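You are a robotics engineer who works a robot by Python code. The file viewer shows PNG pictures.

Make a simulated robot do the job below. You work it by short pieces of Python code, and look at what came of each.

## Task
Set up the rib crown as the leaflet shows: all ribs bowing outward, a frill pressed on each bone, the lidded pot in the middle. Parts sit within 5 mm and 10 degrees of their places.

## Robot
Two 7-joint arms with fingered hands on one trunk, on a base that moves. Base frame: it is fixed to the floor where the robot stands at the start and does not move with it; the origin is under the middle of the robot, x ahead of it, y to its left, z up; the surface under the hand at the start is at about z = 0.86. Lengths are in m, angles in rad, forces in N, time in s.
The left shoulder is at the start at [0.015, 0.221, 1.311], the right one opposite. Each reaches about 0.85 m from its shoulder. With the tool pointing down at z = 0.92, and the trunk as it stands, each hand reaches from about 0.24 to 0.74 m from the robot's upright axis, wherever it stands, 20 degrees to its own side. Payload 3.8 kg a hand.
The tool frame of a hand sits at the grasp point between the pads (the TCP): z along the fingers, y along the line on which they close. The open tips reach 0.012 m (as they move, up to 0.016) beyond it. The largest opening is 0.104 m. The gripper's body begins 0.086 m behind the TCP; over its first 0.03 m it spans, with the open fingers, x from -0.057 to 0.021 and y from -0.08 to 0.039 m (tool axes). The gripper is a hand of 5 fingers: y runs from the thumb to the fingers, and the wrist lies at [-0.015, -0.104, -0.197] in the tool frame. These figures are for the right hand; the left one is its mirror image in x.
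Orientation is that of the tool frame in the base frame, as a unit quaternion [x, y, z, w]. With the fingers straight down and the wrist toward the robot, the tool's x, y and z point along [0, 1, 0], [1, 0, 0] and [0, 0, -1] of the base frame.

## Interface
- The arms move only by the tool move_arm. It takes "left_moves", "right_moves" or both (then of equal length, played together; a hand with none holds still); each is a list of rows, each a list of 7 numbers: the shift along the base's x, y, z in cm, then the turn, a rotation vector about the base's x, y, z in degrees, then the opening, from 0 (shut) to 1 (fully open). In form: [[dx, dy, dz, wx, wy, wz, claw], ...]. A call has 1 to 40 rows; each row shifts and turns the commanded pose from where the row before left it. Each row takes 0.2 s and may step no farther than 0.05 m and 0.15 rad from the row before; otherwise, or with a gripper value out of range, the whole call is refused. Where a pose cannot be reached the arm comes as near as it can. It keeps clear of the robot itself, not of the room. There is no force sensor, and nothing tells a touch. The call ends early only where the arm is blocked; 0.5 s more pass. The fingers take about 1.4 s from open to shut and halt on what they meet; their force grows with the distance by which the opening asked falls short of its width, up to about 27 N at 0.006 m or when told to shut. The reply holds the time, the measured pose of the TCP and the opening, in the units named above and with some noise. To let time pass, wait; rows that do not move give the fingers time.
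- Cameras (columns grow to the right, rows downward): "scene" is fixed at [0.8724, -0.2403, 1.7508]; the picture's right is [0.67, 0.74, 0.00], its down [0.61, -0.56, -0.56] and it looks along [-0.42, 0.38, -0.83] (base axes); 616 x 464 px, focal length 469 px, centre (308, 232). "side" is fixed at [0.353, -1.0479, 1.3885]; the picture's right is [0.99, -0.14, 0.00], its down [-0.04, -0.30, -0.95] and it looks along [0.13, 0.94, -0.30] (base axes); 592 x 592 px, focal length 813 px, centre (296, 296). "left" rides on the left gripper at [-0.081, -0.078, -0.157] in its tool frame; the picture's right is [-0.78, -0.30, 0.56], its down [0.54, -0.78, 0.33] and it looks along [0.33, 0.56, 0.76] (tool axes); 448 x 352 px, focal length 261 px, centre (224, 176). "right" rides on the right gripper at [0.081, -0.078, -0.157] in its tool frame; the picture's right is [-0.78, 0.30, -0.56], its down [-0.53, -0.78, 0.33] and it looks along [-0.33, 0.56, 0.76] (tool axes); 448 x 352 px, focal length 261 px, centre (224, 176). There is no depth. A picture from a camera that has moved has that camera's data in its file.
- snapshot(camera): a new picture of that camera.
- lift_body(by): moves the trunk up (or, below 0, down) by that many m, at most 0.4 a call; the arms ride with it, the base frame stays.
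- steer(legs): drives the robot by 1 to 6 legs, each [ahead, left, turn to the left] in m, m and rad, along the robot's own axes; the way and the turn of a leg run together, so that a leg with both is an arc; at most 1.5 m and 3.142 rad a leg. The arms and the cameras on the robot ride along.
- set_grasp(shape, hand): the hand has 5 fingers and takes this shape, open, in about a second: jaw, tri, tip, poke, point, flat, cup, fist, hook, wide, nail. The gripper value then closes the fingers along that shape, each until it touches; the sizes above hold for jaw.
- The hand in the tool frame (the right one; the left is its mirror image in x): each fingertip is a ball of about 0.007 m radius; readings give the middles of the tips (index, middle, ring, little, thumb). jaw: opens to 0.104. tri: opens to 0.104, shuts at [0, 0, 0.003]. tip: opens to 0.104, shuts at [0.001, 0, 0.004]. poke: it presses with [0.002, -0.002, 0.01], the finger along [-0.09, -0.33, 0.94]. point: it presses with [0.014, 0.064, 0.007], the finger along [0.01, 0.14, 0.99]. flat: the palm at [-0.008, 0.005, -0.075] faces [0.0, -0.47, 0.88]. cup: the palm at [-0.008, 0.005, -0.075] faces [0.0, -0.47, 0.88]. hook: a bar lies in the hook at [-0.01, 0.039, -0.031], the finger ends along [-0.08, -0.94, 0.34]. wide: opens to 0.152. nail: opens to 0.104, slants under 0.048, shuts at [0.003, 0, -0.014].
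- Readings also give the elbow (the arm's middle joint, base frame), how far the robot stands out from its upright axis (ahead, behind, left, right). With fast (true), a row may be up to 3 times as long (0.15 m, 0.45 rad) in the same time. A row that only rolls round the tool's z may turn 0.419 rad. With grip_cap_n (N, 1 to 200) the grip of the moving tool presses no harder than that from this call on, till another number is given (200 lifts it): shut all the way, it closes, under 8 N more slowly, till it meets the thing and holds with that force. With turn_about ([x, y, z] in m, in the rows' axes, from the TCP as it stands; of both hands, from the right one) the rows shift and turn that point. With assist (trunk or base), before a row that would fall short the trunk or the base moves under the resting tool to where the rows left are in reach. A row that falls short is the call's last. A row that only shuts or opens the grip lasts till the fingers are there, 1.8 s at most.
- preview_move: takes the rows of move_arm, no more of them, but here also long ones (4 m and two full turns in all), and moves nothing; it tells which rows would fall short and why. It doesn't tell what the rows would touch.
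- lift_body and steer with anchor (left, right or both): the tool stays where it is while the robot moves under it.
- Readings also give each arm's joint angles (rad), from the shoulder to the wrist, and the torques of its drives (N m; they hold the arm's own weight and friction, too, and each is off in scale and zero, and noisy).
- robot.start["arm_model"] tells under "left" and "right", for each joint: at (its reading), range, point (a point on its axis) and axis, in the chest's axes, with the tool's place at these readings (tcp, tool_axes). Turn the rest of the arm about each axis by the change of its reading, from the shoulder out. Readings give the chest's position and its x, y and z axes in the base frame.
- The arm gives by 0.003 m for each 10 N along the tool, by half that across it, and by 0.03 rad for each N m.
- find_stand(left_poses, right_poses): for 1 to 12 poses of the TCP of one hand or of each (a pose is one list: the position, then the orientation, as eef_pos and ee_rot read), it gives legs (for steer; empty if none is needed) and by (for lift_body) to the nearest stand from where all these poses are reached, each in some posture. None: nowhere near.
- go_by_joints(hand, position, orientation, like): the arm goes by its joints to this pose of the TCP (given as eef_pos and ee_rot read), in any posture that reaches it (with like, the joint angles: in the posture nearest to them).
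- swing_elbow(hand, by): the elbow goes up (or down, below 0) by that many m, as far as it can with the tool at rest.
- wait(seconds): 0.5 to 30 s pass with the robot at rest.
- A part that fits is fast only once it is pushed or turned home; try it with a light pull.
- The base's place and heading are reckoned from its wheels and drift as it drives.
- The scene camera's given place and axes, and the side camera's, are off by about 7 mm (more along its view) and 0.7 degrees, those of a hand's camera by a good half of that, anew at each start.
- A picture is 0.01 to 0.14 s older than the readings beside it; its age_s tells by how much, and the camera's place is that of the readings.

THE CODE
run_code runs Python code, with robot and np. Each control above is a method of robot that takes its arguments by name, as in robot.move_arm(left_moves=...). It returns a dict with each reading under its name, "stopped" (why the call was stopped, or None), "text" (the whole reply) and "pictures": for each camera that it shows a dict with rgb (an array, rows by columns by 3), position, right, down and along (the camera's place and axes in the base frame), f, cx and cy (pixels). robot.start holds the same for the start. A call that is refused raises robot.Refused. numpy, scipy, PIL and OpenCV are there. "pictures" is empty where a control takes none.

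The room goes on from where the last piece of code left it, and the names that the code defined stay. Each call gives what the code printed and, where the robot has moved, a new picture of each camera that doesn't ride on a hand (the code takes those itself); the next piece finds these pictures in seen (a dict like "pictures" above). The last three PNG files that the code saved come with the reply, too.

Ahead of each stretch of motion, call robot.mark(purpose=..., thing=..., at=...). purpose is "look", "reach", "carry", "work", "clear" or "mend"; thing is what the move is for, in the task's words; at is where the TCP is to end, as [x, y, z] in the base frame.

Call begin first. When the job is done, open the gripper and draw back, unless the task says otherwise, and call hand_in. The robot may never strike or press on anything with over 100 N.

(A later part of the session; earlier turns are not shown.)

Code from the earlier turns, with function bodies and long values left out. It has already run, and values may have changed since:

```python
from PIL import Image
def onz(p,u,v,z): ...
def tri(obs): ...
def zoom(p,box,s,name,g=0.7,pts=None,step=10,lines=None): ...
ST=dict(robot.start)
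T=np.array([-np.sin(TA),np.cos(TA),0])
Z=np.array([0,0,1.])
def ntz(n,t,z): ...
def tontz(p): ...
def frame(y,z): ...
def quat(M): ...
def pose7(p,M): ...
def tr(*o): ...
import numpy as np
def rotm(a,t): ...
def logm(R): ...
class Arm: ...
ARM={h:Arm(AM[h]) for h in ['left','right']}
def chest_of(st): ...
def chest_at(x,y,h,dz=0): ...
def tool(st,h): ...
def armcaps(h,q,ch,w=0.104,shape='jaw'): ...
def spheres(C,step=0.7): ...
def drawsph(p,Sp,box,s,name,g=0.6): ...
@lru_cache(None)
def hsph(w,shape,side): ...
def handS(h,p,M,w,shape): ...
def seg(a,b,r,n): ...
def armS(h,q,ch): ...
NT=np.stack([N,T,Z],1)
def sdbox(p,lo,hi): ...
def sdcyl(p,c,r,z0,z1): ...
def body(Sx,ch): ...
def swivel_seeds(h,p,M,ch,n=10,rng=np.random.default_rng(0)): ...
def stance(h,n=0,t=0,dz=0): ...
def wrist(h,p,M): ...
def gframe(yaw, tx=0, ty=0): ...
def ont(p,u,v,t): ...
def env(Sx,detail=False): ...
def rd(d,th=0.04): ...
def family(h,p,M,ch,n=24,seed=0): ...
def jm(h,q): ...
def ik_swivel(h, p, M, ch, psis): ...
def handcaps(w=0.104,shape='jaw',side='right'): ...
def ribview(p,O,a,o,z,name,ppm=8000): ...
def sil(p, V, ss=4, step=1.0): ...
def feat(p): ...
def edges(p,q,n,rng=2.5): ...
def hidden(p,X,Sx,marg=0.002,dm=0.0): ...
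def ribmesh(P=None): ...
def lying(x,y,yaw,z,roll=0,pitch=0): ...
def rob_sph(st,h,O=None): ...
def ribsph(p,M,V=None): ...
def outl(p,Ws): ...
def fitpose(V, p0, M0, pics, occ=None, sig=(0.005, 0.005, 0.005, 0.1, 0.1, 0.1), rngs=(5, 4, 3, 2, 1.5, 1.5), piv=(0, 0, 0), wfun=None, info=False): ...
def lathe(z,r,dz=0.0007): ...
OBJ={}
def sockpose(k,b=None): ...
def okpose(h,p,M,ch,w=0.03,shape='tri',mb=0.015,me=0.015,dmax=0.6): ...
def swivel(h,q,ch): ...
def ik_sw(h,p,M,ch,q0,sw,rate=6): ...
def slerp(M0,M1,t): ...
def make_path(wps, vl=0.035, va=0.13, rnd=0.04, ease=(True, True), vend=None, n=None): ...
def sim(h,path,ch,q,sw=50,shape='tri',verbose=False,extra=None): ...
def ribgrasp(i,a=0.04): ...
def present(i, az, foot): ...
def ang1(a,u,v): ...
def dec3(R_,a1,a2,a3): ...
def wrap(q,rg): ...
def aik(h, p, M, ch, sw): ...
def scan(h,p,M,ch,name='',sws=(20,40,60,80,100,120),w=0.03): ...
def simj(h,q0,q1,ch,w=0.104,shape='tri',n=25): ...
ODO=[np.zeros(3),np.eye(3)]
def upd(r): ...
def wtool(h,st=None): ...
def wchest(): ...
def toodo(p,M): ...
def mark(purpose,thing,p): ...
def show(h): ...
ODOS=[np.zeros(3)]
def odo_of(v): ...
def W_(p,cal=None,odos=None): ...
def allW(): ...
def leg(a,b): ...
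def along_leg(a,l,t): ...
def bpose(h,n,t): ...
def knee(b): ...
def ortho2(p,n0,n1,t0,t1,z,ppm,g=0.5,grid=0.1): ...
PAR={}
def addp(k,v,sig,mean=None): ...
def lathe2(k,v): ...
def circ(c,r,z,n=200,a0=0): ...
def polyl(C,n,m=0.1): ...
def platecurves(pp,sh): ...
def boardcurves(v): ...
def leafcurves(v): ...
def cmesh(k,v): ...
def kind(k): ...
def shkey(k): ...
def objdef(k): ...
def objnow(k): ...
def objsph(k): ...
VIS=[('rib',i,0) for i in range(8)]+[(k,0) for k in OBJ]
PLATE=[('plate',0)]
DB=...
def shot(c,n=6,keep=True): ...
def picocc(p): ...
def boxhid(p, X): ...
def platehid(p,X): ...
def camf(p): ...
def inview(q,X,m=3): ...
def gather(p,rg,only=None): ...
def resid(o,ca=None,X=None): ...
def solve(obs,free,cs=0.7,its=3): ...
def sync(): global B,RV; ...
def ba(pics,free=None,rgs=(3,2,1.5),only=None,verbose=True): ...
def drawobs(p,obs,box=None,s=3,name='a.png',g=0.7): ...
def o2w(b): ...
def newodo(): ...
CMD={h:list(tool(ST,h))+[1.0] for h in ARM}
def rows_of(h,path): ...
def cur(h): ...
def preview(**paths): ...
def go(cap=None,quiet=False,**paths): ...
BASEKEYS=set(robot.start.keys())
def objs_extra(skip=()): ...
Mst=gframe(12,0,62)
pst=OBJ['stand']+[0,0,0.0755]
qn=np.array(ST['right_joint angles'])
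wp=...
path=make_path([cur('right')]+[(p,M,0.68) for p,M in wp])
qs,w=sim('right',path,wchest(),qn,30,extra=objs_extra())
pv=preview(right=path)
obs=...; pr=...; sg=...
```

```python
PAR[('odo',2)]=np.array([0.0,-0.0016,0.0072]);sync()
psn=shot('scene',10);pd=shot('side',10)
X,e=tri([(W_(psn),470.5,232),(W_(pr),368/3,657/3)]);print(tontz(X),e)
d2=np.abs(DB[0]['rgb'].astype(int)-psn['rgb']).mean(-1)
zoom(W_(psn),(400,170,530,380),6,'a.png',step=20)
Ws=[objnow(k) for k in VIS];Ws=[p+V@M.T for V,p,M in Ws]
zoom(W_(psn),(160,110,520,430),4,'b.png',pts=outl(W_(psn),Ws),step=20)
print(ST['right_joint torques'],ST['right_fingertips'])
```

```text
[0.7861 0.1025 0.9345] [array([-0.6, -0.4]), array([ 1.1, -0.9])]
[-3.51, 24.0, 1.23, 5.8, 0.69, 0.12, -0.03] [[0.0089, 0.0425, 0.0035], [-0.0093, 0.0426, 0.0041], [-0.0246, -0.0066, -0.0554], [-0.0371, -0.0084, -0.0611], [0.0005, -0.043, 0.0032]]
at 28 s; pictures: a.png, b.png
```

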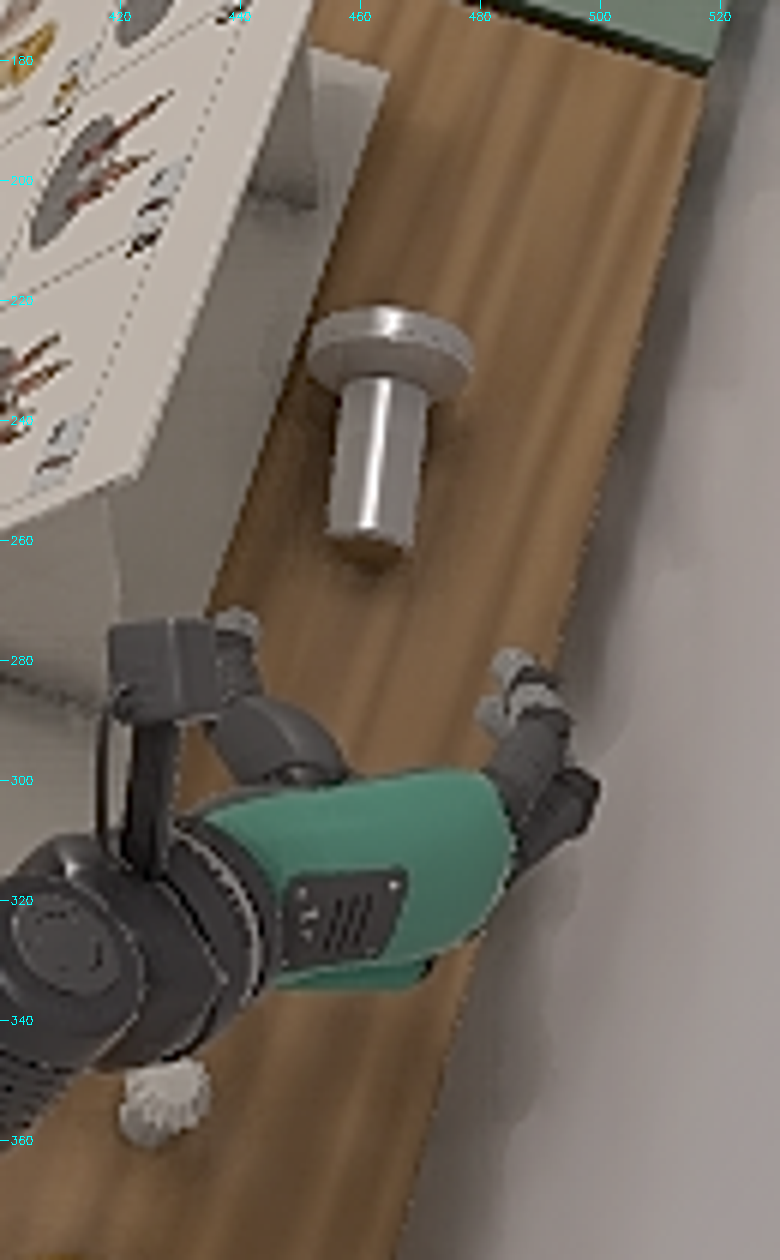

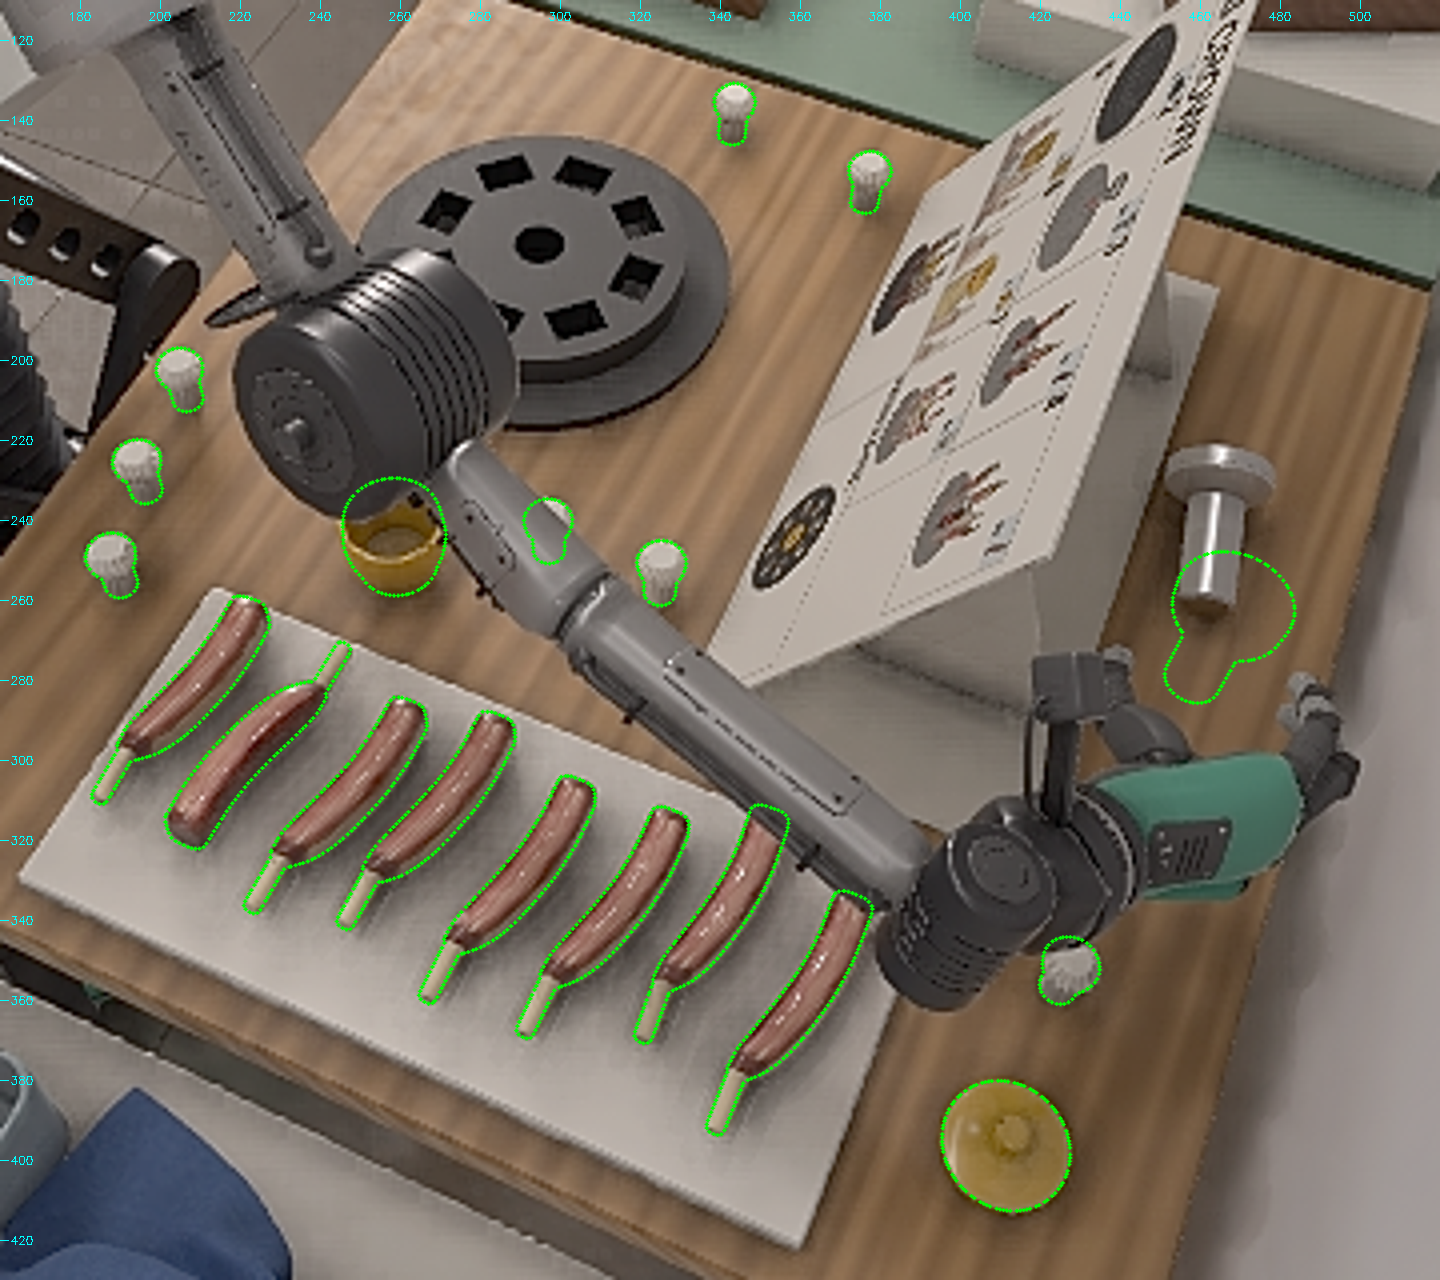

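```python
VIS.remove(('stand',0));DB[-3:]=[p for p in DB[-3:] if p is not pr];psn['vis']=list(VIS);pd['vis']=list(VIS)
pr_fall=pr
pr=shot('right',10);psn=shot('scene',10)
SV=cmesh('stand',PAR[('shape','stand')])
a_=onz(W_(psn),461.5,259.5,0.875);b_=onz(W_(psn),465,224,0.889);print(tontz(a_),tontz(b_))
def axframe(ax,ref=Z):
    ax=ax/np.linalg.norm(ax);x=np.cross(ref,ax)
    if np.linalg.norm(x)<0.1: x=np.cross(T,ax)
    x/=np.linalg.norm(x);return np.stack([x,np.cross(ax,x),ax],1)
f,M,st_,sg=fitpose(SV,a_,axframe(b_-a_),[W_(pr),W_(psn)],picocc(pr),info=True,piv=(0,0,0.04));print(tontz(f),tontz(M[:,2]),st_,sg)
SP=(f,M)
zoom(W_(pr),(40,150,260,330),6,'a.png',pts=outl(W_(pr),[f+SV@M.T]),step=20);zoom(W_(psn),(430,200,510,290),8,'b.png',pts=outl(W_(psn),[f+SV@M.T]),step=20)
```

```text
[0.793 0.069 0.875] [0.7748 0.1552 0.889 ]
[0.7937 0.0683 0.8712] [-0.2028  0.9565  0.2099] [('right', 196, 0.5), ('scene', 108, 0.24)] [0.0002 0.0008 0.0008 0.0225 0.0349 0.01  ]
at 28 s; pictures: a.png, b.png
```

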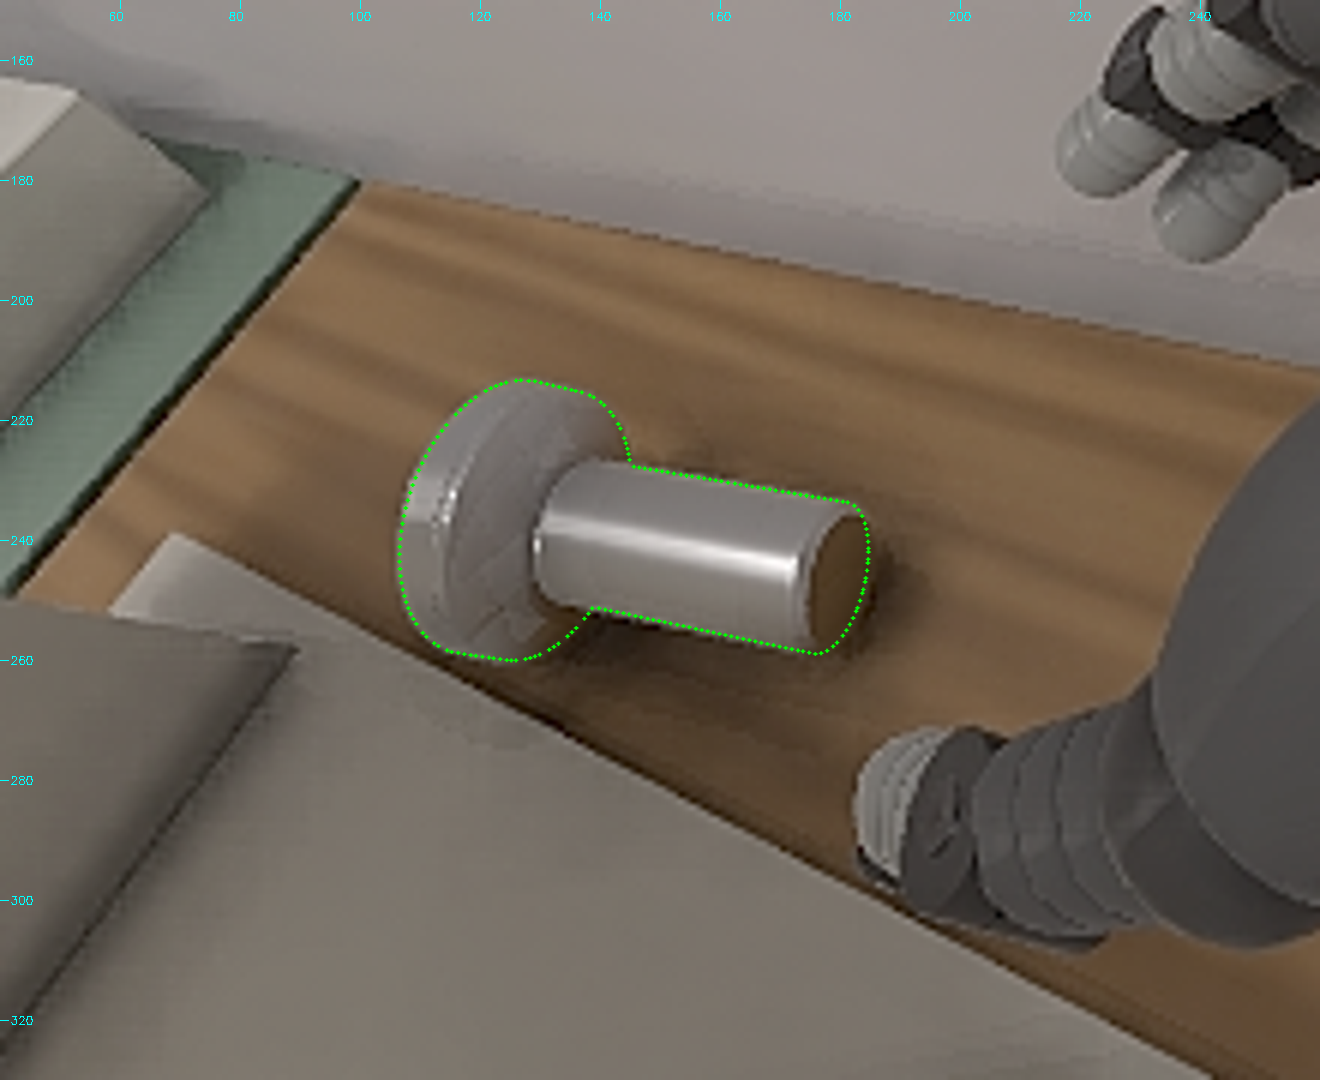

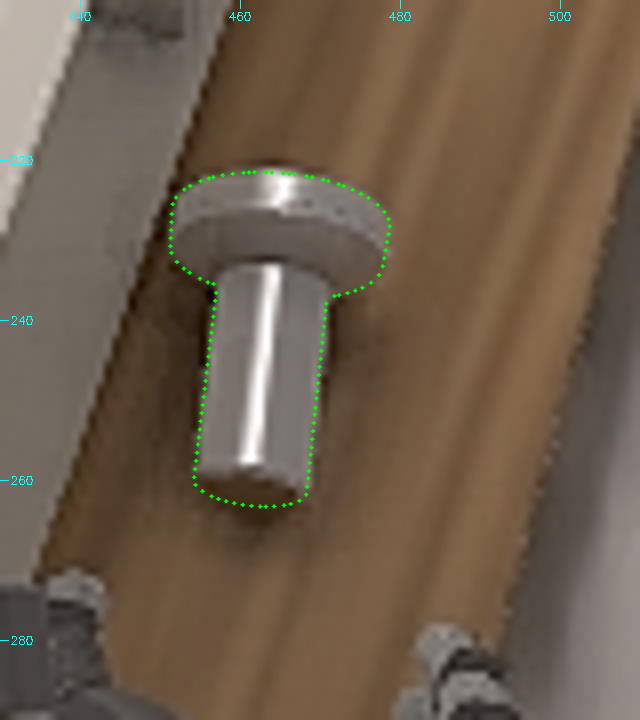

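```python
pd=shot('side',8,keep=False)
Image.fromarray(np.hstack([zoom(W_(pd),(0,240,120,480),4,None,0.5,step=20),zoom(W_(psn),(0,80,240,320),4,None,0.5,step=20)])).save('a.png')
for z in (1.0,1.02,1.04,1.06): print(z,[onz(W_(DB[6]),u,v,z)[:2] for u,v in[(32,103),(72,154),(189,87)]])
print([p['cam'] for p in DB])
f,M=SP;f=f+[0,0,0.002];ax=M[:,2];side=np.cross(ax,Z);side/=np.linalg.norm(side)
def stgrasp(s,ty,dyaw=0,roll=0):
    y=rotm(ax,np.radians(roll))@rotm(Z,np.radians(dyaw))@side
    return f+ax*s+Z*0.002,frame(y,-Z)@rotm([0,1,0],np.radians(ty))
for ty in (40,48,55):
  for dy in (-8,0,8,16):
    for roll in (-10,0,10):
        p,Mg=stgrasp(0.017,ty,dy,roll);c=env(handS('right',p,Mg,0.044,'tri'),True);row=[]
        for st in [(78,0,-0.02,0),(78,0,-0.02,-0.1),(78,0,-0.02,-0.2),(65,-0.015,-0.045,-0.1),(65,-0.015,-0.045,-0.2),(75,-0.005,-0.06,-0.12)]:
            r_=[(env(armS('right',Q[0],stance(*st))),sw) for sw in(20,40,60,80,100) for Q in[aik('right',p,Mg,stance(*st),sw)] if Q and jm('right',Q[0])>0.08 and Q[0][3]>0.45]
            row.append('%.3f@%d'%max(r_) if r_ else '-')
        print(ty,dy,roll,rd(c,0.02),tontz(wrist('right',p,Mg)).round(3),row)
```

```text
1.0 [array([-0.2353, -0.1299]), array([-0.0137, -0.1354]), array([-0.0335,  0.1849])]
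1.02 [array([-0.2058, -0.1328]), array([ 0.0099, -0.1381]), array([-0.0094,  0.1737])]
1.04 [array([-0.1764, -0.1357]), array([ 0.0334, -0.1409]), array([0.0147, 0.1624])]
1.06 [array([-0.1469, -0.1386]), array([ 0.057 , -0.1436]), array([0.0388, 0.1512])]
['scene', 'side', 'left', 'right', 'right', 'side', 'scene', 'left', 'right', 'side', 'scene', 'left', 'right', 'scene', 'side', 'right', 'scene']
40 -8 -10 {'table': 0.005, 'leaflet': -0.002, 'prop': -0.022} [ 0.69  -0.057  1.02 ] ['-0.030@20', '-0.038@80', '-0.038@60', '-0.034@100', '-0.034@80', '-0.035@80']
40 -8 0 {'table': 0.005, 'leaflet': -0.0, 'prop': -0.018} [ 0.696 -0.061  1.02 ] ['-0.022@100', '-0.032@20', '-0.034@60', '-0.033@100', '-0.031@80', '-0.032@80']
40 -8 10 {'table': 0.005, 'leaflet': 0.001, 'prop': -0.014} [ 0.701 -0.064  1.02 ] ['-0.025@40', '-0.027@20', '-0.031@60', '-0.030@20', '-0.029@80', '-0.030@80']
40 0 -10 {'table': 0.005, 'leaflet': 0.004, 'prop': -0.008} [ 0.711 -0.069  1.02 ] ['-0.022@20', '-0.022@60', '-0.025@40', '-0.021@100', '-0.024@60', '-0.024@80']
40 0 0 {'table': 0.005, 'leaflet': 0.006, 'prop': -0.002} [ 0.717 -0.072  1.02 ] ['-0.018@20', '-0.022@80', '-0.021@60', '-0.022@100', '-0.021@60', '-0.024@20']
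40 0 10 {'table': 0.005, 'leaflet': 0.008, 'prop': 0.003} [ 0.723 -0.075  1.02 ] ['-0.020@100', '-0.023@20', '-0.019@60', '-0.025@20', '-0.018@60', '-0.020@20']
40 8 -10 {'table': 0.005, 'leaflet': 0.012, 'prop': 0.012} [ 0.734 -0.079  1.02 ] ['-0.027@20', '-0.019@60', '-0.018@60', '-0.018@60', '-0.012@80', '-0.015@60']
40 8 0 {'table': 0.005, 'leaflet': 0.014, 'prop': 0.015} [ 0.739 -0.081  1.02 ] ['-0.023@20', '-0.017@80', '-0.017@60', '-0.016@80', '-0.008@80', '-0.013@80']
40 8 10 {'table': 0.005, 'leaflet': 0.016, 'prop': 0.018} [ 0.746 -0.083  1.02 ] ['-0.018@20', '-0.017@80', '-0.014@60', '-0.014@100', '-0.006@80', '-0.009@80']
40 16 -10 {'table': 0.005} [ 0.757 -0.085  1.02 ] ['-0.021@100', '-0.018@100', '-0.008@60', '-0.017@80', '-0.005@80', '-0.010@80']
40 16 0 {'table': 0.005} [ 0.763 -0.086  1.02 ] ['-0.025@100', '-0.018@60', '-0.008@60', '-0.018@20', '-0.004@60', '-0.009@80']
40 16 10 {'table': 0.005} [ 0.77  -0.087  1.02 ] ['-', '-0.016@80', '-0.003@80', '-0.016@60', '-0.002@80', '-0.007@80']
48 -8 -10 {'table': 0.004, 'leaflet': 0.003, 'prop': -0.026} [ 0.691 -0.075  1.   ] ['-0.026@40', '-0.022@20', '-0.023@60', '-0.022@40', '-0.018@80', '-0.020@20']
48 -8 0 {'table': 0.004, 'leaflet': 0.005, 'prop': -0.021} [ 0.697 -0.079  1.   ] ['-0.025@80', '-0.019@40', '-0.024@40', '-0.019@80', '-0.015@80', '-0.017@80']
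48 -8 10 {'table': 0.004, 'leaflet': 0.007, 'prop': -0.016} [ 0.703 -0.082  1.   ] ['-0.020@80', '-0.019@80', '-0.021@40', '-0.018@100', '-0.013@80', '-0.016@80']
48 0 -10 {'table': 0.004, 'leaflet': 0.012, 'prop': -0.008} [ 0.714 -0.088  1.   ] ['-0.021@60', '-0.020@80', '-0.015@60', '-0.016@80', '-0.009@80', '-0.013@80']
48 0 0 {'table': 0.004, 'leaflet': 0.014, 'prop': -0.003} [ 0.721 -0.09   1.   ] ['-0.026@60', '-0.018@80', '-0.010@60', '-0.015@80', '-0.006@80', '-0.011@80']
48 0 10 {'table': 0.004, 'leaflet': 0.017, 'prop': 0.002} [ 0.727 -0.093  1.   ] ['-0.024@20', '-0.015@80', '-0.006@60', '-0.012@80', '-0.002@60', '-0.007@80']
48 8 -10 {'table': 0.004, 'prop': 0.012} [ 0.739 -0.097  1.   ] ['-0.016@80', '-0.007@80', '-0.004@60', '-0.005@80', '0.005@80', '-0.000@80']
48 8 0 {'table': 0.004, 'prop': 0.017} [ 0.746 -0.098  1.   ] ['-0.021@80', '-0.006@100', '0.002@80', '-0.004@80', '0.007@80', '0.002@80']
48 8 10 {'table': 0.004, 'prop': 0.02} [ 0.753 -0.1    1.   ] ['-', '-0.007@100', '0.004@80', '-0.006@80', '0.008@80', '0.003@80']
48 16 -10 {'table': 0.004} [ 0.765 -0.102  1.   ] ['-', '-0.006@80', '0.007@80', '-0.007@80', '0.010@80', '0.004@80']
48 16 0 {'table': 0.004} [ 0.772 -0.103  1.   ] ['-', '-0.005@100', '0.008@80', '-0.010@80', '0.011@80', '0.005@80']
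48 16 10 {'table': 0.004} [ 0.779 -0.103  1.   ] ['-', '-0.008@100', '0.007@80', '-', '0.009@80', '0.003@80']
55 -8 -10 {'table': 0.0, 'leaflet': 0.008, 'prop': -0.019} [ 0.691 -0.089  0.98 ] ['-0.021@80', '-0.016@80', '-0.017@60', '-0.015@80', '-0.010@80', '-0.013@80']
55 -8 0 {'table': 0.0, 'leaflet': 0.011, 'prop': -0.015} [ 0.698 -0.092  0.98 ] ['-0.017@40', '-0.014@80', '-0.014@60', '-0.010@80', '-0.004@80', '-0.008@80']
55 -8 10 {'table': 0.0, 'leaflet': 0.014, 'prop': -0.013} [ 0.704 -0.095  0.98 ] ['-0.022@40', '-0.013@80', '-0.010@60', '-0.008@80', '-0.001@80', '-0.006@80']
55 0 -10 {'table': 0.0, 'leaflet': 0.02, 'prop': -0.009} [ 0.717 -0.101  0.98 ] ['-0.023@80', '-0.009@80', '-0.002@60', '-0.005@80', '0.005@80', '-0.001@80']
55 0 0 {'table': 0.0, 'prop': -0.005} [ 0.723 -0.104  0.98 ] ['-0.019@20', '-0.005@80', '0.004@80', '-0.002@80', '0.008@80', '0.003@80']
55 0 10 {'table': 0.0, 'prop': 0.001} [ 0.73  -0.106  0.98 ] ['-0.016@80', '-0.001@80', '0.008@80', '0.001@80', '0.012@80', '0.006@80']
55 8 -10 {'table': 0.0, 'prop': 0.011} [ 0.743 -0.109  0.98 ] ['-', '0.001@80', '0.012@80', '0.003@80', '0.018@80', '0.011@80']
55 8 0 {'table': 0.0, 'prop': 0.016} [ 0.75  -0.111  0.98 ] ['-', '0.001@80', '0.014@80', '0.002@80', '0.019@80', '0.012@80']
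55 8 10 {'table': 0.0, 'prop': 0.02} [ 0.758 -0.112  0.98 ] ['-', '0.002@80', '0.016@80', '0.001@80', '0.020@80', '0.013@80']
55 16 -10 {'table': 0.0} [ 0.771 -0.114  0.98 ] ['-', '-0.001@80', '0.016@80', '-', '0.020@80', '0.012@80']
55 16 0 {'table': 0.0} [ 0.778 -0.115  0.98 ] ['-', '-0.004@80', '0.016@80', '-', '0.018@80', '0.010@80']
55 16 10 {'table': 0.0, 'wall': 0.019} [ 0.786 -0.115  0.98 ] ['-', '-0.008@80', '0.016@80', '-', '0.015@80', '0.006@80']
at 28 s; pictures: a.png
```

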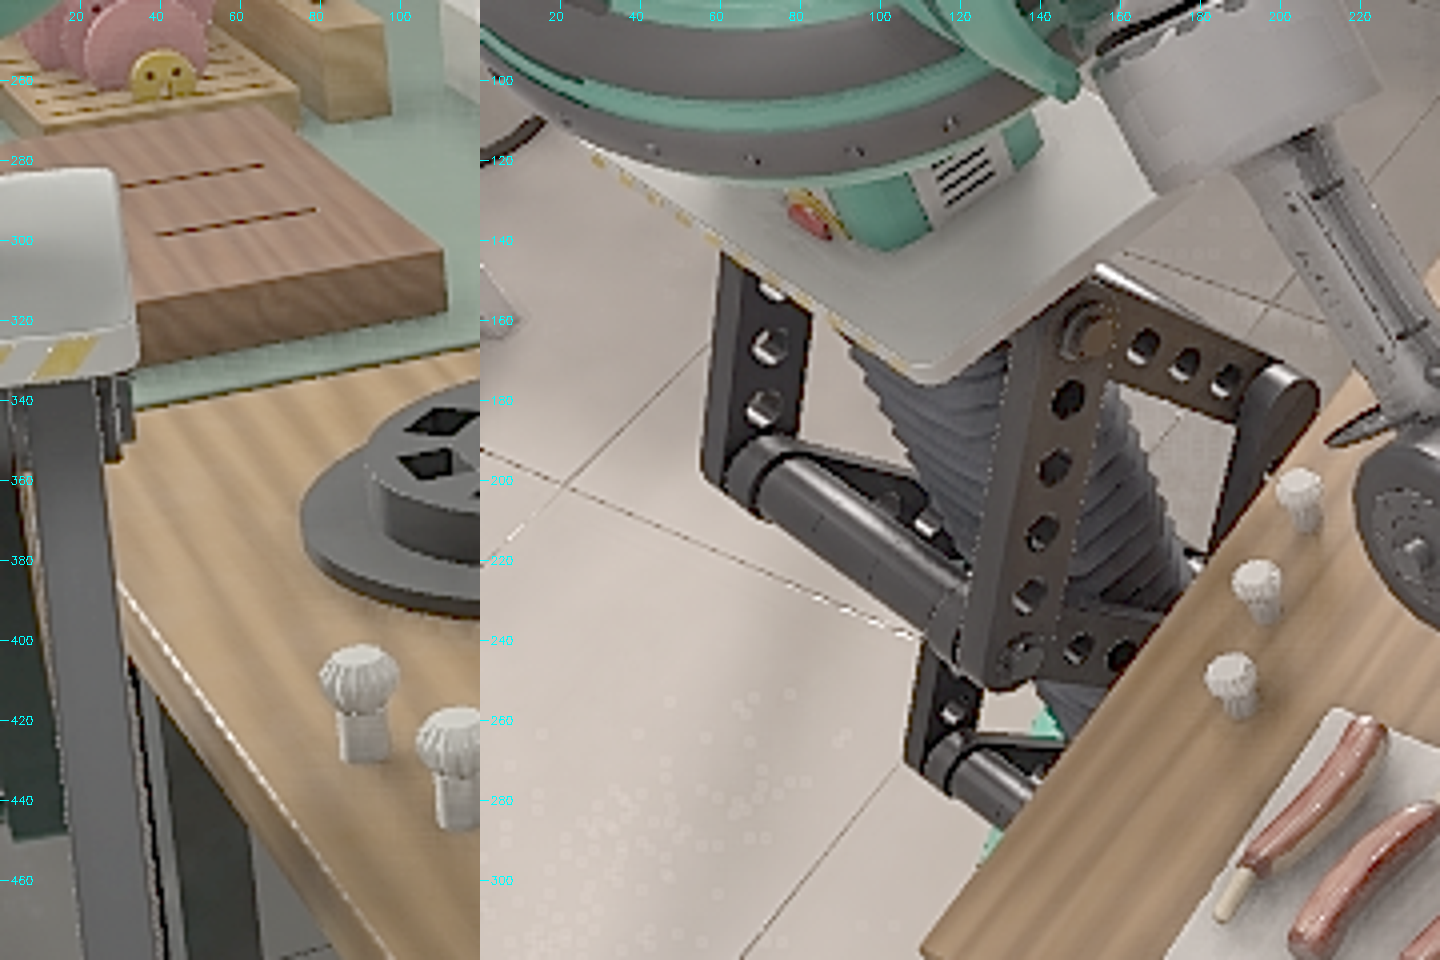

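```python
BASEKEYS|={"right joints allow a turn about the tool's z of","left joints allow a turn about the tool's z of"}
chn=wchest();print(tontz(np.r_[o2w(np.array(ST['robot x, y, heading']))[:2],0]))
def chdz(dz): return chn[0]+Z*dz,chn[1]
ex=objs_extra()
def rep(h,p,M,ch,sw,w=0.045):
    Q=aik(h,p,M,ch,sw)
    if not Q: return 'out'
    q=Q[0];a=armS(h,q,ch);hs=handS(h,p,M,w,'tri');return np.round(q,2),'jm %.2f'%jm(h,q),'arm',rd({**env(a,True),**ex(a,0)},0.06),'hand',rd({**env(hs,True),**ex(hs,0)},0.025),'ez %.3f'%ARM[h].fk(q,ch)[2][3][2]
pG,MG=stgrasp(0.014,53,12,5);pG=pG+Z*0.001
pA=ntz(0.797,0.0,0.925)
x,Mx,_=cur('right')
for nm,p,M in [('now',x,Mx),('A',pA,gframe(16,0,58)),('G',pG,MG),('Gup',pG+Z*0.025-T*0.01,MG)]:
    print(nm,tontz(p))
    for dz in (0,-0.11,-0.22,-0.26):
        for sw in (45,65,80): print('  ',dz,sw,*rep('right',p,M,chdz(dz),sw))
```

```text
[-0.0019 -0.0215  0.    ]
now [ 0.797 -0.042  0.96 ]
   0 45 [-0.5   0.73  1.29  0.71  1.95 -1.1  -0.37] jm 0.66 arm {} hand {'leaflet': 0.022} ez 1.132
   0 65 [-0.66  0.78  1.08  0.71  2.31 -1.01 -0.44] jm 0.49 arm {} hand {'leaflet': 0.022} ez 1.152
   0 80 [-0.78  0.83  0.92  0.71  2.61 -0.95 -0.52] jm 0.26 arm {} hand {'leaflet': 0.022} ez 1.170
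   -0.11 45 [-0.66  0.68  1.45  1.09  1.84 -1.12 -0.01] jm 0.49 arm {} hand {'leaflet': 0.022} ez 1.034
   -0.11 65 [-0.9   0.71  1.32  1.09  2.19 -0.96 -0.09] jm 0.25 arm {} hand {'leaflet': 0.022} ez 1.070
   -0.11 80 [-1.08  0.75  1.22  1.09  2.49 -0.87 -0.2 ] jm 0.07 arm {} hand {'leaflet': 0.022} ez 1.103
   -0.22 45 [-0.8   0.74  1.63  1.23  1.81 -1.18  0.24] jm 0.35 arm {'table': 0.027, 'parts': -0.01} hand {'leaflet': 0.022} ez 0.957
   -0.22 65 [-1.09  0.74  1.55  1.23  2.14 -1.    0.16] jm 0.06 arm {'parts': 0.029} hand {'leaflet': 0.022} ez 1.001
   -0.22 80 [-1.31  0.75  1.48  1.23  2.43 -0.9   0.04] jm -0.16 arm {} hand {'leaflet': 0.022} ez 1.039
   -0.26 45 [-0.87  0.78  1.71  1.25  1.81 -1.21  0.32] jm 0.28 arm {'table': 0.004, 'parts': -0.035} hand {'leaflet': 0.022} ez 0.934
   -0.26 65 [-1.17  0.76  1.64  1.25  2.14 -1.03  0.23] jm -0.01 arm {'table': 0.044, 'parts': 0.006} hand {'leaflet': 0.022} ez 0.979
   -0.26 80 [-1.39  0.75  1.58  1.25  2.42 -0.92  0.12] jm -0.23 arm {'parts': 0.044} hand {'leaflet': 0.022} ez 1.018
A [0.797 0.    0.925]
   0 45 [-0.33  0.87  1.12  0.46  1.95 -1.13 -0.54] jm 0.42 arm {'leaflet': 0.045} hand {'wall': 0.024, 'leaflet': 0.016} ez 1.146
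   0 65 [-0.44  0.91  0.86  0.46  2.31 -1.07 -0.59] jm 0.42 arm {'leaflet': 0.05} hand {'wall': 0.024, 'leaflet': 0.016} ez 1.156
   0 80 [-0.52  0.96  0.67  0.46  2.59 -1.03 -0.64] jm 0.27 arm {'leaflet': 0.052} hand {'wall': 0.024, 'leaflet': 0.016} ez 1.165
   -0.11 45 [-0.57  0.75  1.33  0.99  1.81 -1.13 -0.11] jm 0.59 arm {'leaflet': 0.056} hand {'wall': 0.024, 'leaflet': 0.016} ez 1.033
   -0.11 65 [-0.8   0.8   1.19  0.99  2.16 -0.98 -0.19] jm 0.35 arm {'leaflet': 0.058} hand {'wall': 0.024, 'leaflet': 0.016} ez 1.066
   -0.11 80 [-0.98  0.86  1.09  0.99  2.45 -0.9  -0.28] jm 0.18 arm {} hand {'wall': 0.024, 'leaflet': 0.016} ez 1.094
   -0.22 45 [-0.72  0.8   1.51  1.18  1.77 -1.2   0.15] jm 0.44 arm {'table': 0.022, 'leaflet': 0.05, 'parts': -0.018} hand {'wall': 0.024, 'leaflet': 0.016} ez 0.953
   -0.22 65 [-1.01  0.82  1.44  1.18  2.1  -1.02  0.08] jm 0.14 arm {'leaflet': 0.051, 'parts': 0.019} hand {'wall': 0.024, 'leaflet': 0.016} ez 0.994
   -0.22 80 [-1.24  0.84  1.39  1.18  2.38 -0.92 -0.03] jm -0.08 arm {'leaflet': 0.054, 'parts': 0.053} hand {'wall': 0.024, 'leaflet': 0.016} ez 1.030
   -0.26 45 [-0.77  0.84  1.58  1.21  1.77 -1.23  0.23] jm 0.38 arm {'table': -0.002, 'leaflet': 0.048, 'parts': -0.044} hand {'wall': 0.024, 'leaflet': 0.016} ez 0.928
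   -0.26 65 [-1.09  0.84  1.53  1.21  2.1  -1.05  0.15] jm 0.06 arm {'table': 0.037, 'leaflet': 0.049, 'parts': -0.005} hand {'wall': 0.024, 'leaflet': 0.016} ez 0.971
   -0.26 80 [-1.32  0.85  1.5   1.21  2.37 -0.94  0.05] jm -0.17 arm {'leaflet': 0.052, 'parts': 0.031} hand {'wall': 0.024, 'leaflet': 0.016} ez 1.008
G [0.7909 0.0817 0.8791]
   0 45 o u t
   0 65 o u t
   0 80 o u t
   -0.11 45 [-0.36  0.85  1.07  0.85  1.77 -1.11 -0.25] jm 0.79 arm {'leaflet': -0.009, 'prop': 0.042, 'parts': 0.031} hand {'table': 0.003, 'wall': 0.024, 'prop': 0.021} ez 1.033
   -0.11 65 [-0.56  0.94  0.91  0.85  2.12 -0.98 -0.31] jm 0.59 arm {'leaflet': 0.001, 'prop': 0.044, 'parts': 0.032} hand {'table': 0.003, 'wall': 0.024, 'prop': 0.021} ez 1.060
   -0.11 80 [-0.71  1.01  0.8   0.85  2.41 -0.9  -0.39] jm 0.44 arm {'leaflet': 0.006, 'prop': 0.047, 'parts': 0.033} hand {'table': 0.003, 'wall': 0.024, 'prop': 0.021} ez 1.083
   -0.22 45 [-0.52  0.89  1.26  1.11  1.71 -1.18  0.04] jm 0.63 arm {'table': 0.016, 'leaflet': 0.007, 'prop': 0.03, 'parts': -0.017} hand {'table': 0.003, 'wall': 0.024, 'prop': 0.021} ez 0.946
   -0.22 65 [-0.83  0.96  1.21  1.11  2.04 -1.02 -0.01] jm 0.33 arm {'table': 0.051, 'leaflet': 0.016, 'prop': 0.033, 'parts': 0.01} hand {'table': 0.003, 'wall': 0.024, 'prop': 0.021} ez 0.984
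   -0.22 80 [-1.07  1.01  1.19  1.11  2.31 -0.91 -0.1 ] jm 0.08 arm {'leaflet': 0.02, 'prop': 0.036, 'parts': 0.03} hand {'table': 0.003, 'wall': 0.024, 'prop': 0.021} ez 1.018
   -0.26 45 [-0.58  0.93  1.33  1.15  1.7  -1.22  0.12] jm 0.57 arm {'table': -0.011, 'leaflet': 0.011, 'prop': 0.03, 'parts': -0.039} hand {'table': 0.003, 'wall': 0.024, 'prop': 0.021} ez 0.919
   -0.26 65 [-0.91  0.98  1.32  1.15  2.03 -1.04  0.07] jm 0.24 arm {'table': 0.026, 'leaflet': 0.02, 'prop': 0.03, 'parts': -0.014} hand {'table': 0.003, 'wall': 0.024, 'prop': 0.021} ez 0.960
   -0.26 80 [-1.18  1.02  1.33  1.15  2.3  -0.93 -0.02] jm -0.03 arm {'table': 0.06, 'leaflet': 0.023, 'prop': 0.033, 'parts': 0.02} hand {'table': 0.003, 'wall': 0.024, 'prop': 0.021} ez 0.995
Gup [0.7909 0.0717 0.9041]
   0 45 o u t
   0 65 o u t
   0 80 o u t
   -0.11 45 [-0.42  0.85  1.14  0.92  1.75 -1.14 -0.19] jm 0.73 arm {'leaflet': 0.002, 'prop': 0.046, 'parts': 0.049} hand {'wall': 0.024} ez 1.037
   -0.11 65 [-0.65  0.93  1.    0.92  2.1  -1.   -0.24] jm 0.51 arm {'leaflet': 0.008, 'prop': 0.048, 'parts': 0.049} hand {'wall': 0.024} ez 1.067
   -0.11 80 [-0.82  1.    0.92  0.92  2.38 -0.91 -0.33] jm 0.33 arm {'leaflet': 0.011, 'prop': 0.051, 'parts': 0.049} hand {'wall': 0.024} ez 1.093
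   -0.22 45 [-0.57  0.91  1.33  1.13  1.71 -1.22  0.08] jm 0.58 arm {'table': 0.025, 'leaflet': 0.012, 'prop': 0.04, 'parts': -0.012} hand {'wall': 0.024} ez 0.955
   -0.22 65 [-0.89  0.96  1.29  1.13  2.04 -1.05  0.02] jm 0.26 arm {'leaflet': 0.021, 'prop': 0.04, 'parts': 0.02} hand {'wall': 0.024} ez 0.994
   -0.22 80 [-1.15  1.    1.29  1.13  2.31 -0.94 -0.07] jm 0.00 arm {'leaflet': 0.022, 'prop': 0.042, 'parts': 0.049} hand {'wall': 0.024} ez 1.029
   -0.26 45 [-0.63  0.95  1.4   1.16  1.71 -1.25  0.15] jm 0.52 arm {'table': -0.0, 'leaflet': 0.016, 'prop': 0.039, 'parts': -0.033} hand {'wall': 0.024} ez 0.930
   -0.26 65 [-0.98  0.99  1.4   1.16  2.04 -1.08  0.09] jm 0.17 arm {'table': 0.037, 'leaflet': 0.024, 'prop': 0.04, 'parts': -0.003} hand {'wall': 0.024} ez 0.971
   -0.26 80 [-1.26  1.01  1.42  1.16  2.31 -0.97  0.01] jm -0.10 arm {'leaflet': 0.025, 'prop': 0.041, 'parts': 0.031} hand {'wall': 0.024} ez 1.007
at 28 s; pictures: none, as the robot has not moved
```

```python
def clear(h,ex=None):
    q=np.array(ST[h+'_joint angles']);a=armS(h,q,wchest());hs=handS(h,*wtool(h),ST[h+'_grip_width'],ST[h+'_shape']);ex=ex or objs_extra()
    print('   arm',rd({**env(a,True),**ex(a,0)},0.06),'hand',rd({**env(hs,True),**ex(hs,0)},0.025),'elbow',tontz(ODO[0]+ODO[1]@ST[h+'_elbow']))
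mark('mend','stand',cur('right')[0])
q=aik('right',*cur('right')[:2],chn,62)[0];by=ARM['right'].fk(q,chn)[2][3][2]-ST['right_elbow'][2];print(by)
r=upd(robot.swing_elbow(hand='right',by=float(by)));show('right');clear('right');print({k:v for k,v in r.items() if k not in BASEKEYS})
r=upd(robot.lift_body(by=-0.1,anchor='right'));show('right');clear('right');print({k:v for k,v in r.items() if k not in BASEKEYS},ST['chest position'],ST['stands out'])
```

```text
0.03579513130118861
right t 29.1 ntz [ 0.797  -0.0434  0.9618] w 0.073 q [-0.62  0.76  1.14  0.72  2.21 -1.03 -0.41] sw 60 chest z 1.3084
   arm {} hand {'wall': 0.018, 'leaflet': 0.023} elbow [ 0.4194 -0.1972  1.1465]
{}
right t 31.1 ntz [ 0.798  -0.0403  0.9626] w 0.073 q [-0.86  0.7   1.33  1.06  2.24 -0.99 -0.14] sw 67 chest z 1.2081
   arm {} hand {'wall': 0.017, 'leaflet': 0.021} elbow [ 0.4013 -0.2332  1.0833]
{} [0.0107, -0.0252, 1.2081] [0.507, 0.391, 0.562, 0.865]
at 31 s; pictures: scene, side
```

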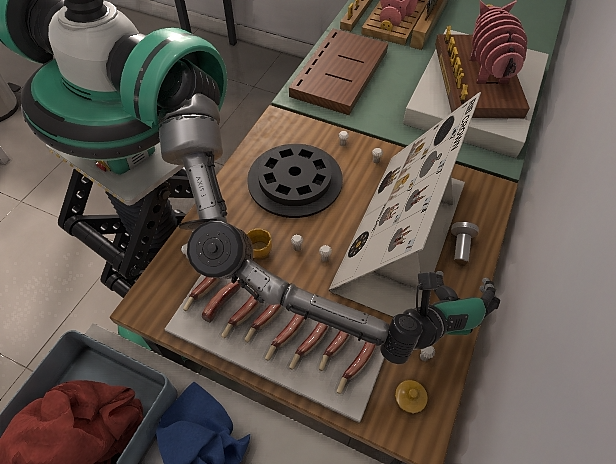

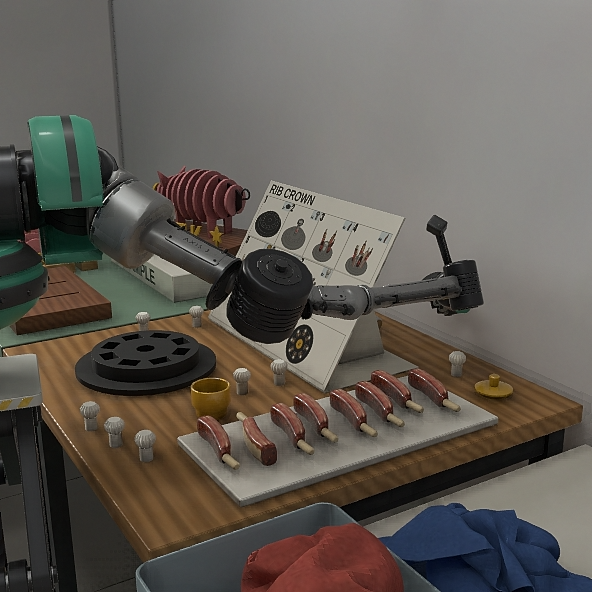

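```python
def recmd(h): CMD[h]=list(tool(ST,h))+[CMD[h][2]]
recmd('right');recmd('left');chn=wchest()
pA=ntz(0.797,0.025,0.912)
path=make_path([cur('right'),(ntz(0.797,-0.02,0.935),gframe(14,0,59),0.55),(pA,MG,0.42)],vl=0.025,rnd=0.02)
qs,w=sim('right',path,chn,np.array(ST['right_joint angles']),65,extra=objs_extra());print(w)
for dz in (0,-0.1): print(rep('right',pA,MG,(chn[0]+Z*dz-dz*0.2*chn[1][:,0],chn[1]),70),rep('right',pG,MG,(chn[0]+Z*dz-dz*0.2*chn[1][:,0],chn[1]),72))
if w['leaflet'][0]>0.012:
    mark('mend','stand',pA);go(right=path);clear('right')
```

```text
{'table': (0.035, 6), 'wall': (0.018, 6), 'leaflet': (0.013, 2), 'prop': (0.034, 1), 'jm': (0.322, 0), '-err': (-0.0, 6), '-dq': (-0.069, 3)}
(array([-0.7 ,  0.94,  1.08,  0.79,  2.23, -1.11, -0.38]), 'jm 0.45', 'arm', {'leaflet': 0.038, 'parts': 0.054}, 'hand', {'wall': 0.018}, 'ez 1.088') (array([-0.59,  0.94,  0.89,  0.84,  2.26, -0.97, -0.37]), 'jm 0.56', 'arm', {'leaflet': -0.001, 'prop': 0.046, 'parts': 0.033}, 'hand', {'table': 0.003, 'wall': 0.024, 'prop': 0.021}, 'ez 1.074')
(array([-0.98,  0.91,  1.39,  1.  ,  2.2 , -1.17, -0.16]), 'jm 0.17', 'arm', {'leaflet': 0.045, 'parts': 0.047}, 'hand', {'wall': 0.018}, 'ez 1.022') (array([-0.9 ,  0.91,  1.23,  1.1 ,  2.19, -1.01, -0.12]), 'jm 0.26', 'arm', {'leaflet': 0.009, 'prop': 0.037, 'parts': 0.03}, 'hand', {'table': 0.003, 'wall': 0.024, 'prop': 0.021}, 'ez 1.008')
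right t 32.8 ntz [0.7976 0.0248 0.9104] w 0.0433 q [-0.67  0.92  1.11  0.81  2.17 -1.12 -0.36] sw 67 chest z 1.2072
   err mm [ 0.6 -0.2 -1.6] deg [ 0.09 -0.13 -0.3 ]
   arm {'leaflet': 0.038, 'parts': 0.051} hand {'wall': 0.018} elbow [ 0.4472 -0.1788  1.0822]
at 33 s; pictures: scene, side
```

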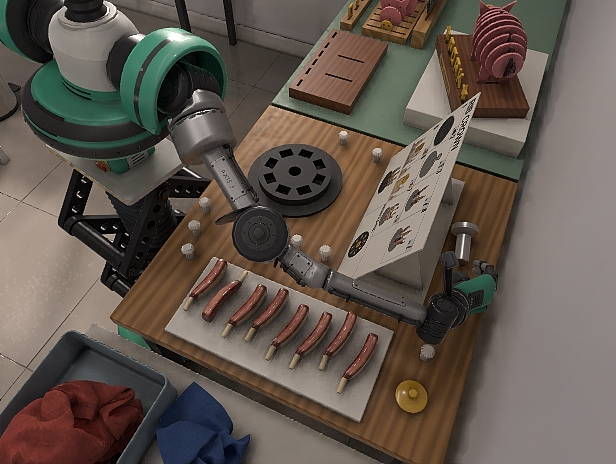

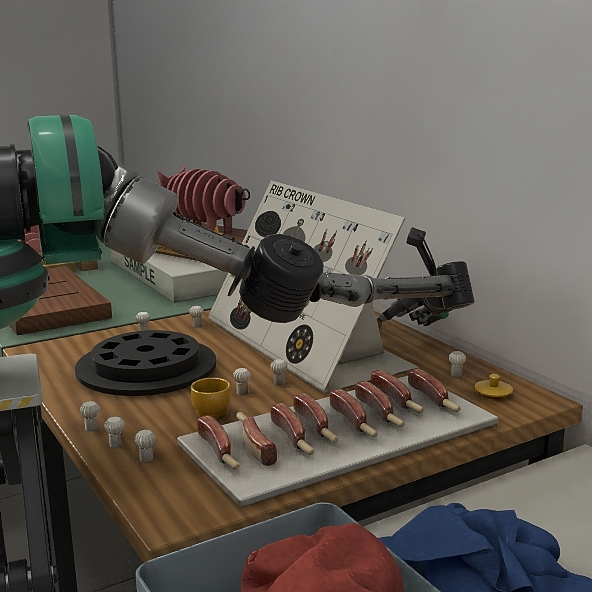

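```python
mark('mend','stand',pA)
r=upd(robot.lift_body(by=-0.11,anchor='right'));show('right');clear('right');print({k:v for k,v in r.items() if k not in BASEKEYS},ST['chest position'])
recmd('right');recmd('left');chn=wchest()
pr=shot('right',8);psn=shot('scene',8)
f,M,st_,sg=fitpose(SV,*SP,[W_(pr),W_(psn)],picocc(pr),info=True,piv=(0,0,0.04));print(tontz(f),tontz(M[:,2]),st_,sg);SP=(f,M)
zoom(W_(pr),(60,120,330,352),5,'a.png',pts=outl(W_(pr),[f+SV@M.T]),step=20)
drawsph(W_(psn),armS('right',ST['right_joint angles'],chn),(200,180,520,400),4,'b.png')
ax=M[:,2];side=np.cross(ax,Z);side/=np.linalg.norm(side)
for s_,ty,dy in [(0.012,53,12),(0.012,55,14),(0.010,55,16),(0.010,55,10)]:
    p,Mg=stgrasp(s_,ty,dy,5);print(s_,ty,dy,tontz(p),rep('right',p+Z*0.002,Mg,chn,72))
```

```text
right t 35.1 ntz [0.7951 0.0242 0.9104] w 0.0437 q [-0.93  0.88  1.45  1.02  2.24 -1.18 -0.15] sw 71 chest z 1.0943
   arm {'leaflet': 0.045, 'parts': 0.039} hand {'wall': 0.02} elbow [ 0.4421 -0.1895  1.0146]
{} [0.0044, 0.0111, 1.0943]
[0.7929 0.0631 0.8756] [-0.2009  0.9583  0.2035] [('right', 235, 0.24), ('scene', 91, 0.33)] [0.0002 0.0005 0.0005 0.0357 0.0466 0.0123]
0.012 53 12 [0.7905 0.0746 0.88  ] (array([-0.84,  0.88,  1.32,  1.13,  2.2 , -1.06, -0.11]), 'jm 0.31', 'arm', {'leaflet': 0.012, 'prop': 0.039, 'parts': 0.023}, 'hand', {'table': 0.005, 'wall': 0.025, 'prop': 0.021}, 'ez 0.998')
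0.012 55 14 [0.7905 0.0746 0.88  ] (array([-0.82,  0.91,  1.3 ,  1.05,  2.25, -1.11, -0.16]), 'jm 0.33', 'arm', {'leaflet': 0.014, 'prop': 0.048, 'parts': 0.021}, 'hand', {'table': 0.003, 'wall': 0.022, 'prop': 0.021}, 'ez 0.999')
0.01 55 16 [0.7909 0.0727 0.8796] (array([-0.81,  0.94,  1.29,  0.99,  2.27, -1.16, -0.2 ]), 'jm 0.35', 'arm', {'leaflet': 0.015, 'prop': 0.054, 'parts': 0.019}, 'hand', {'table': 0.003, 'wall': 0.019, 'prop': 0.022}, 'ez 1.001')
0.01 55 10 [0.7909 0.0727 0.8796] (array([-0.84,  0.85,  1.31,  1.15,  2.22, -1.03, -0.09]), 'jm 0.32', 'arm', {'table': 0.06, 'leaflet': 0.016, 'prop': 0.043, 'parts': 0.019}, 'hand', {'table': 0.003, 'prop': 0.021}, 'ez 0.995')
at 35 s; pictures: scene, side, a.png, b.png
```

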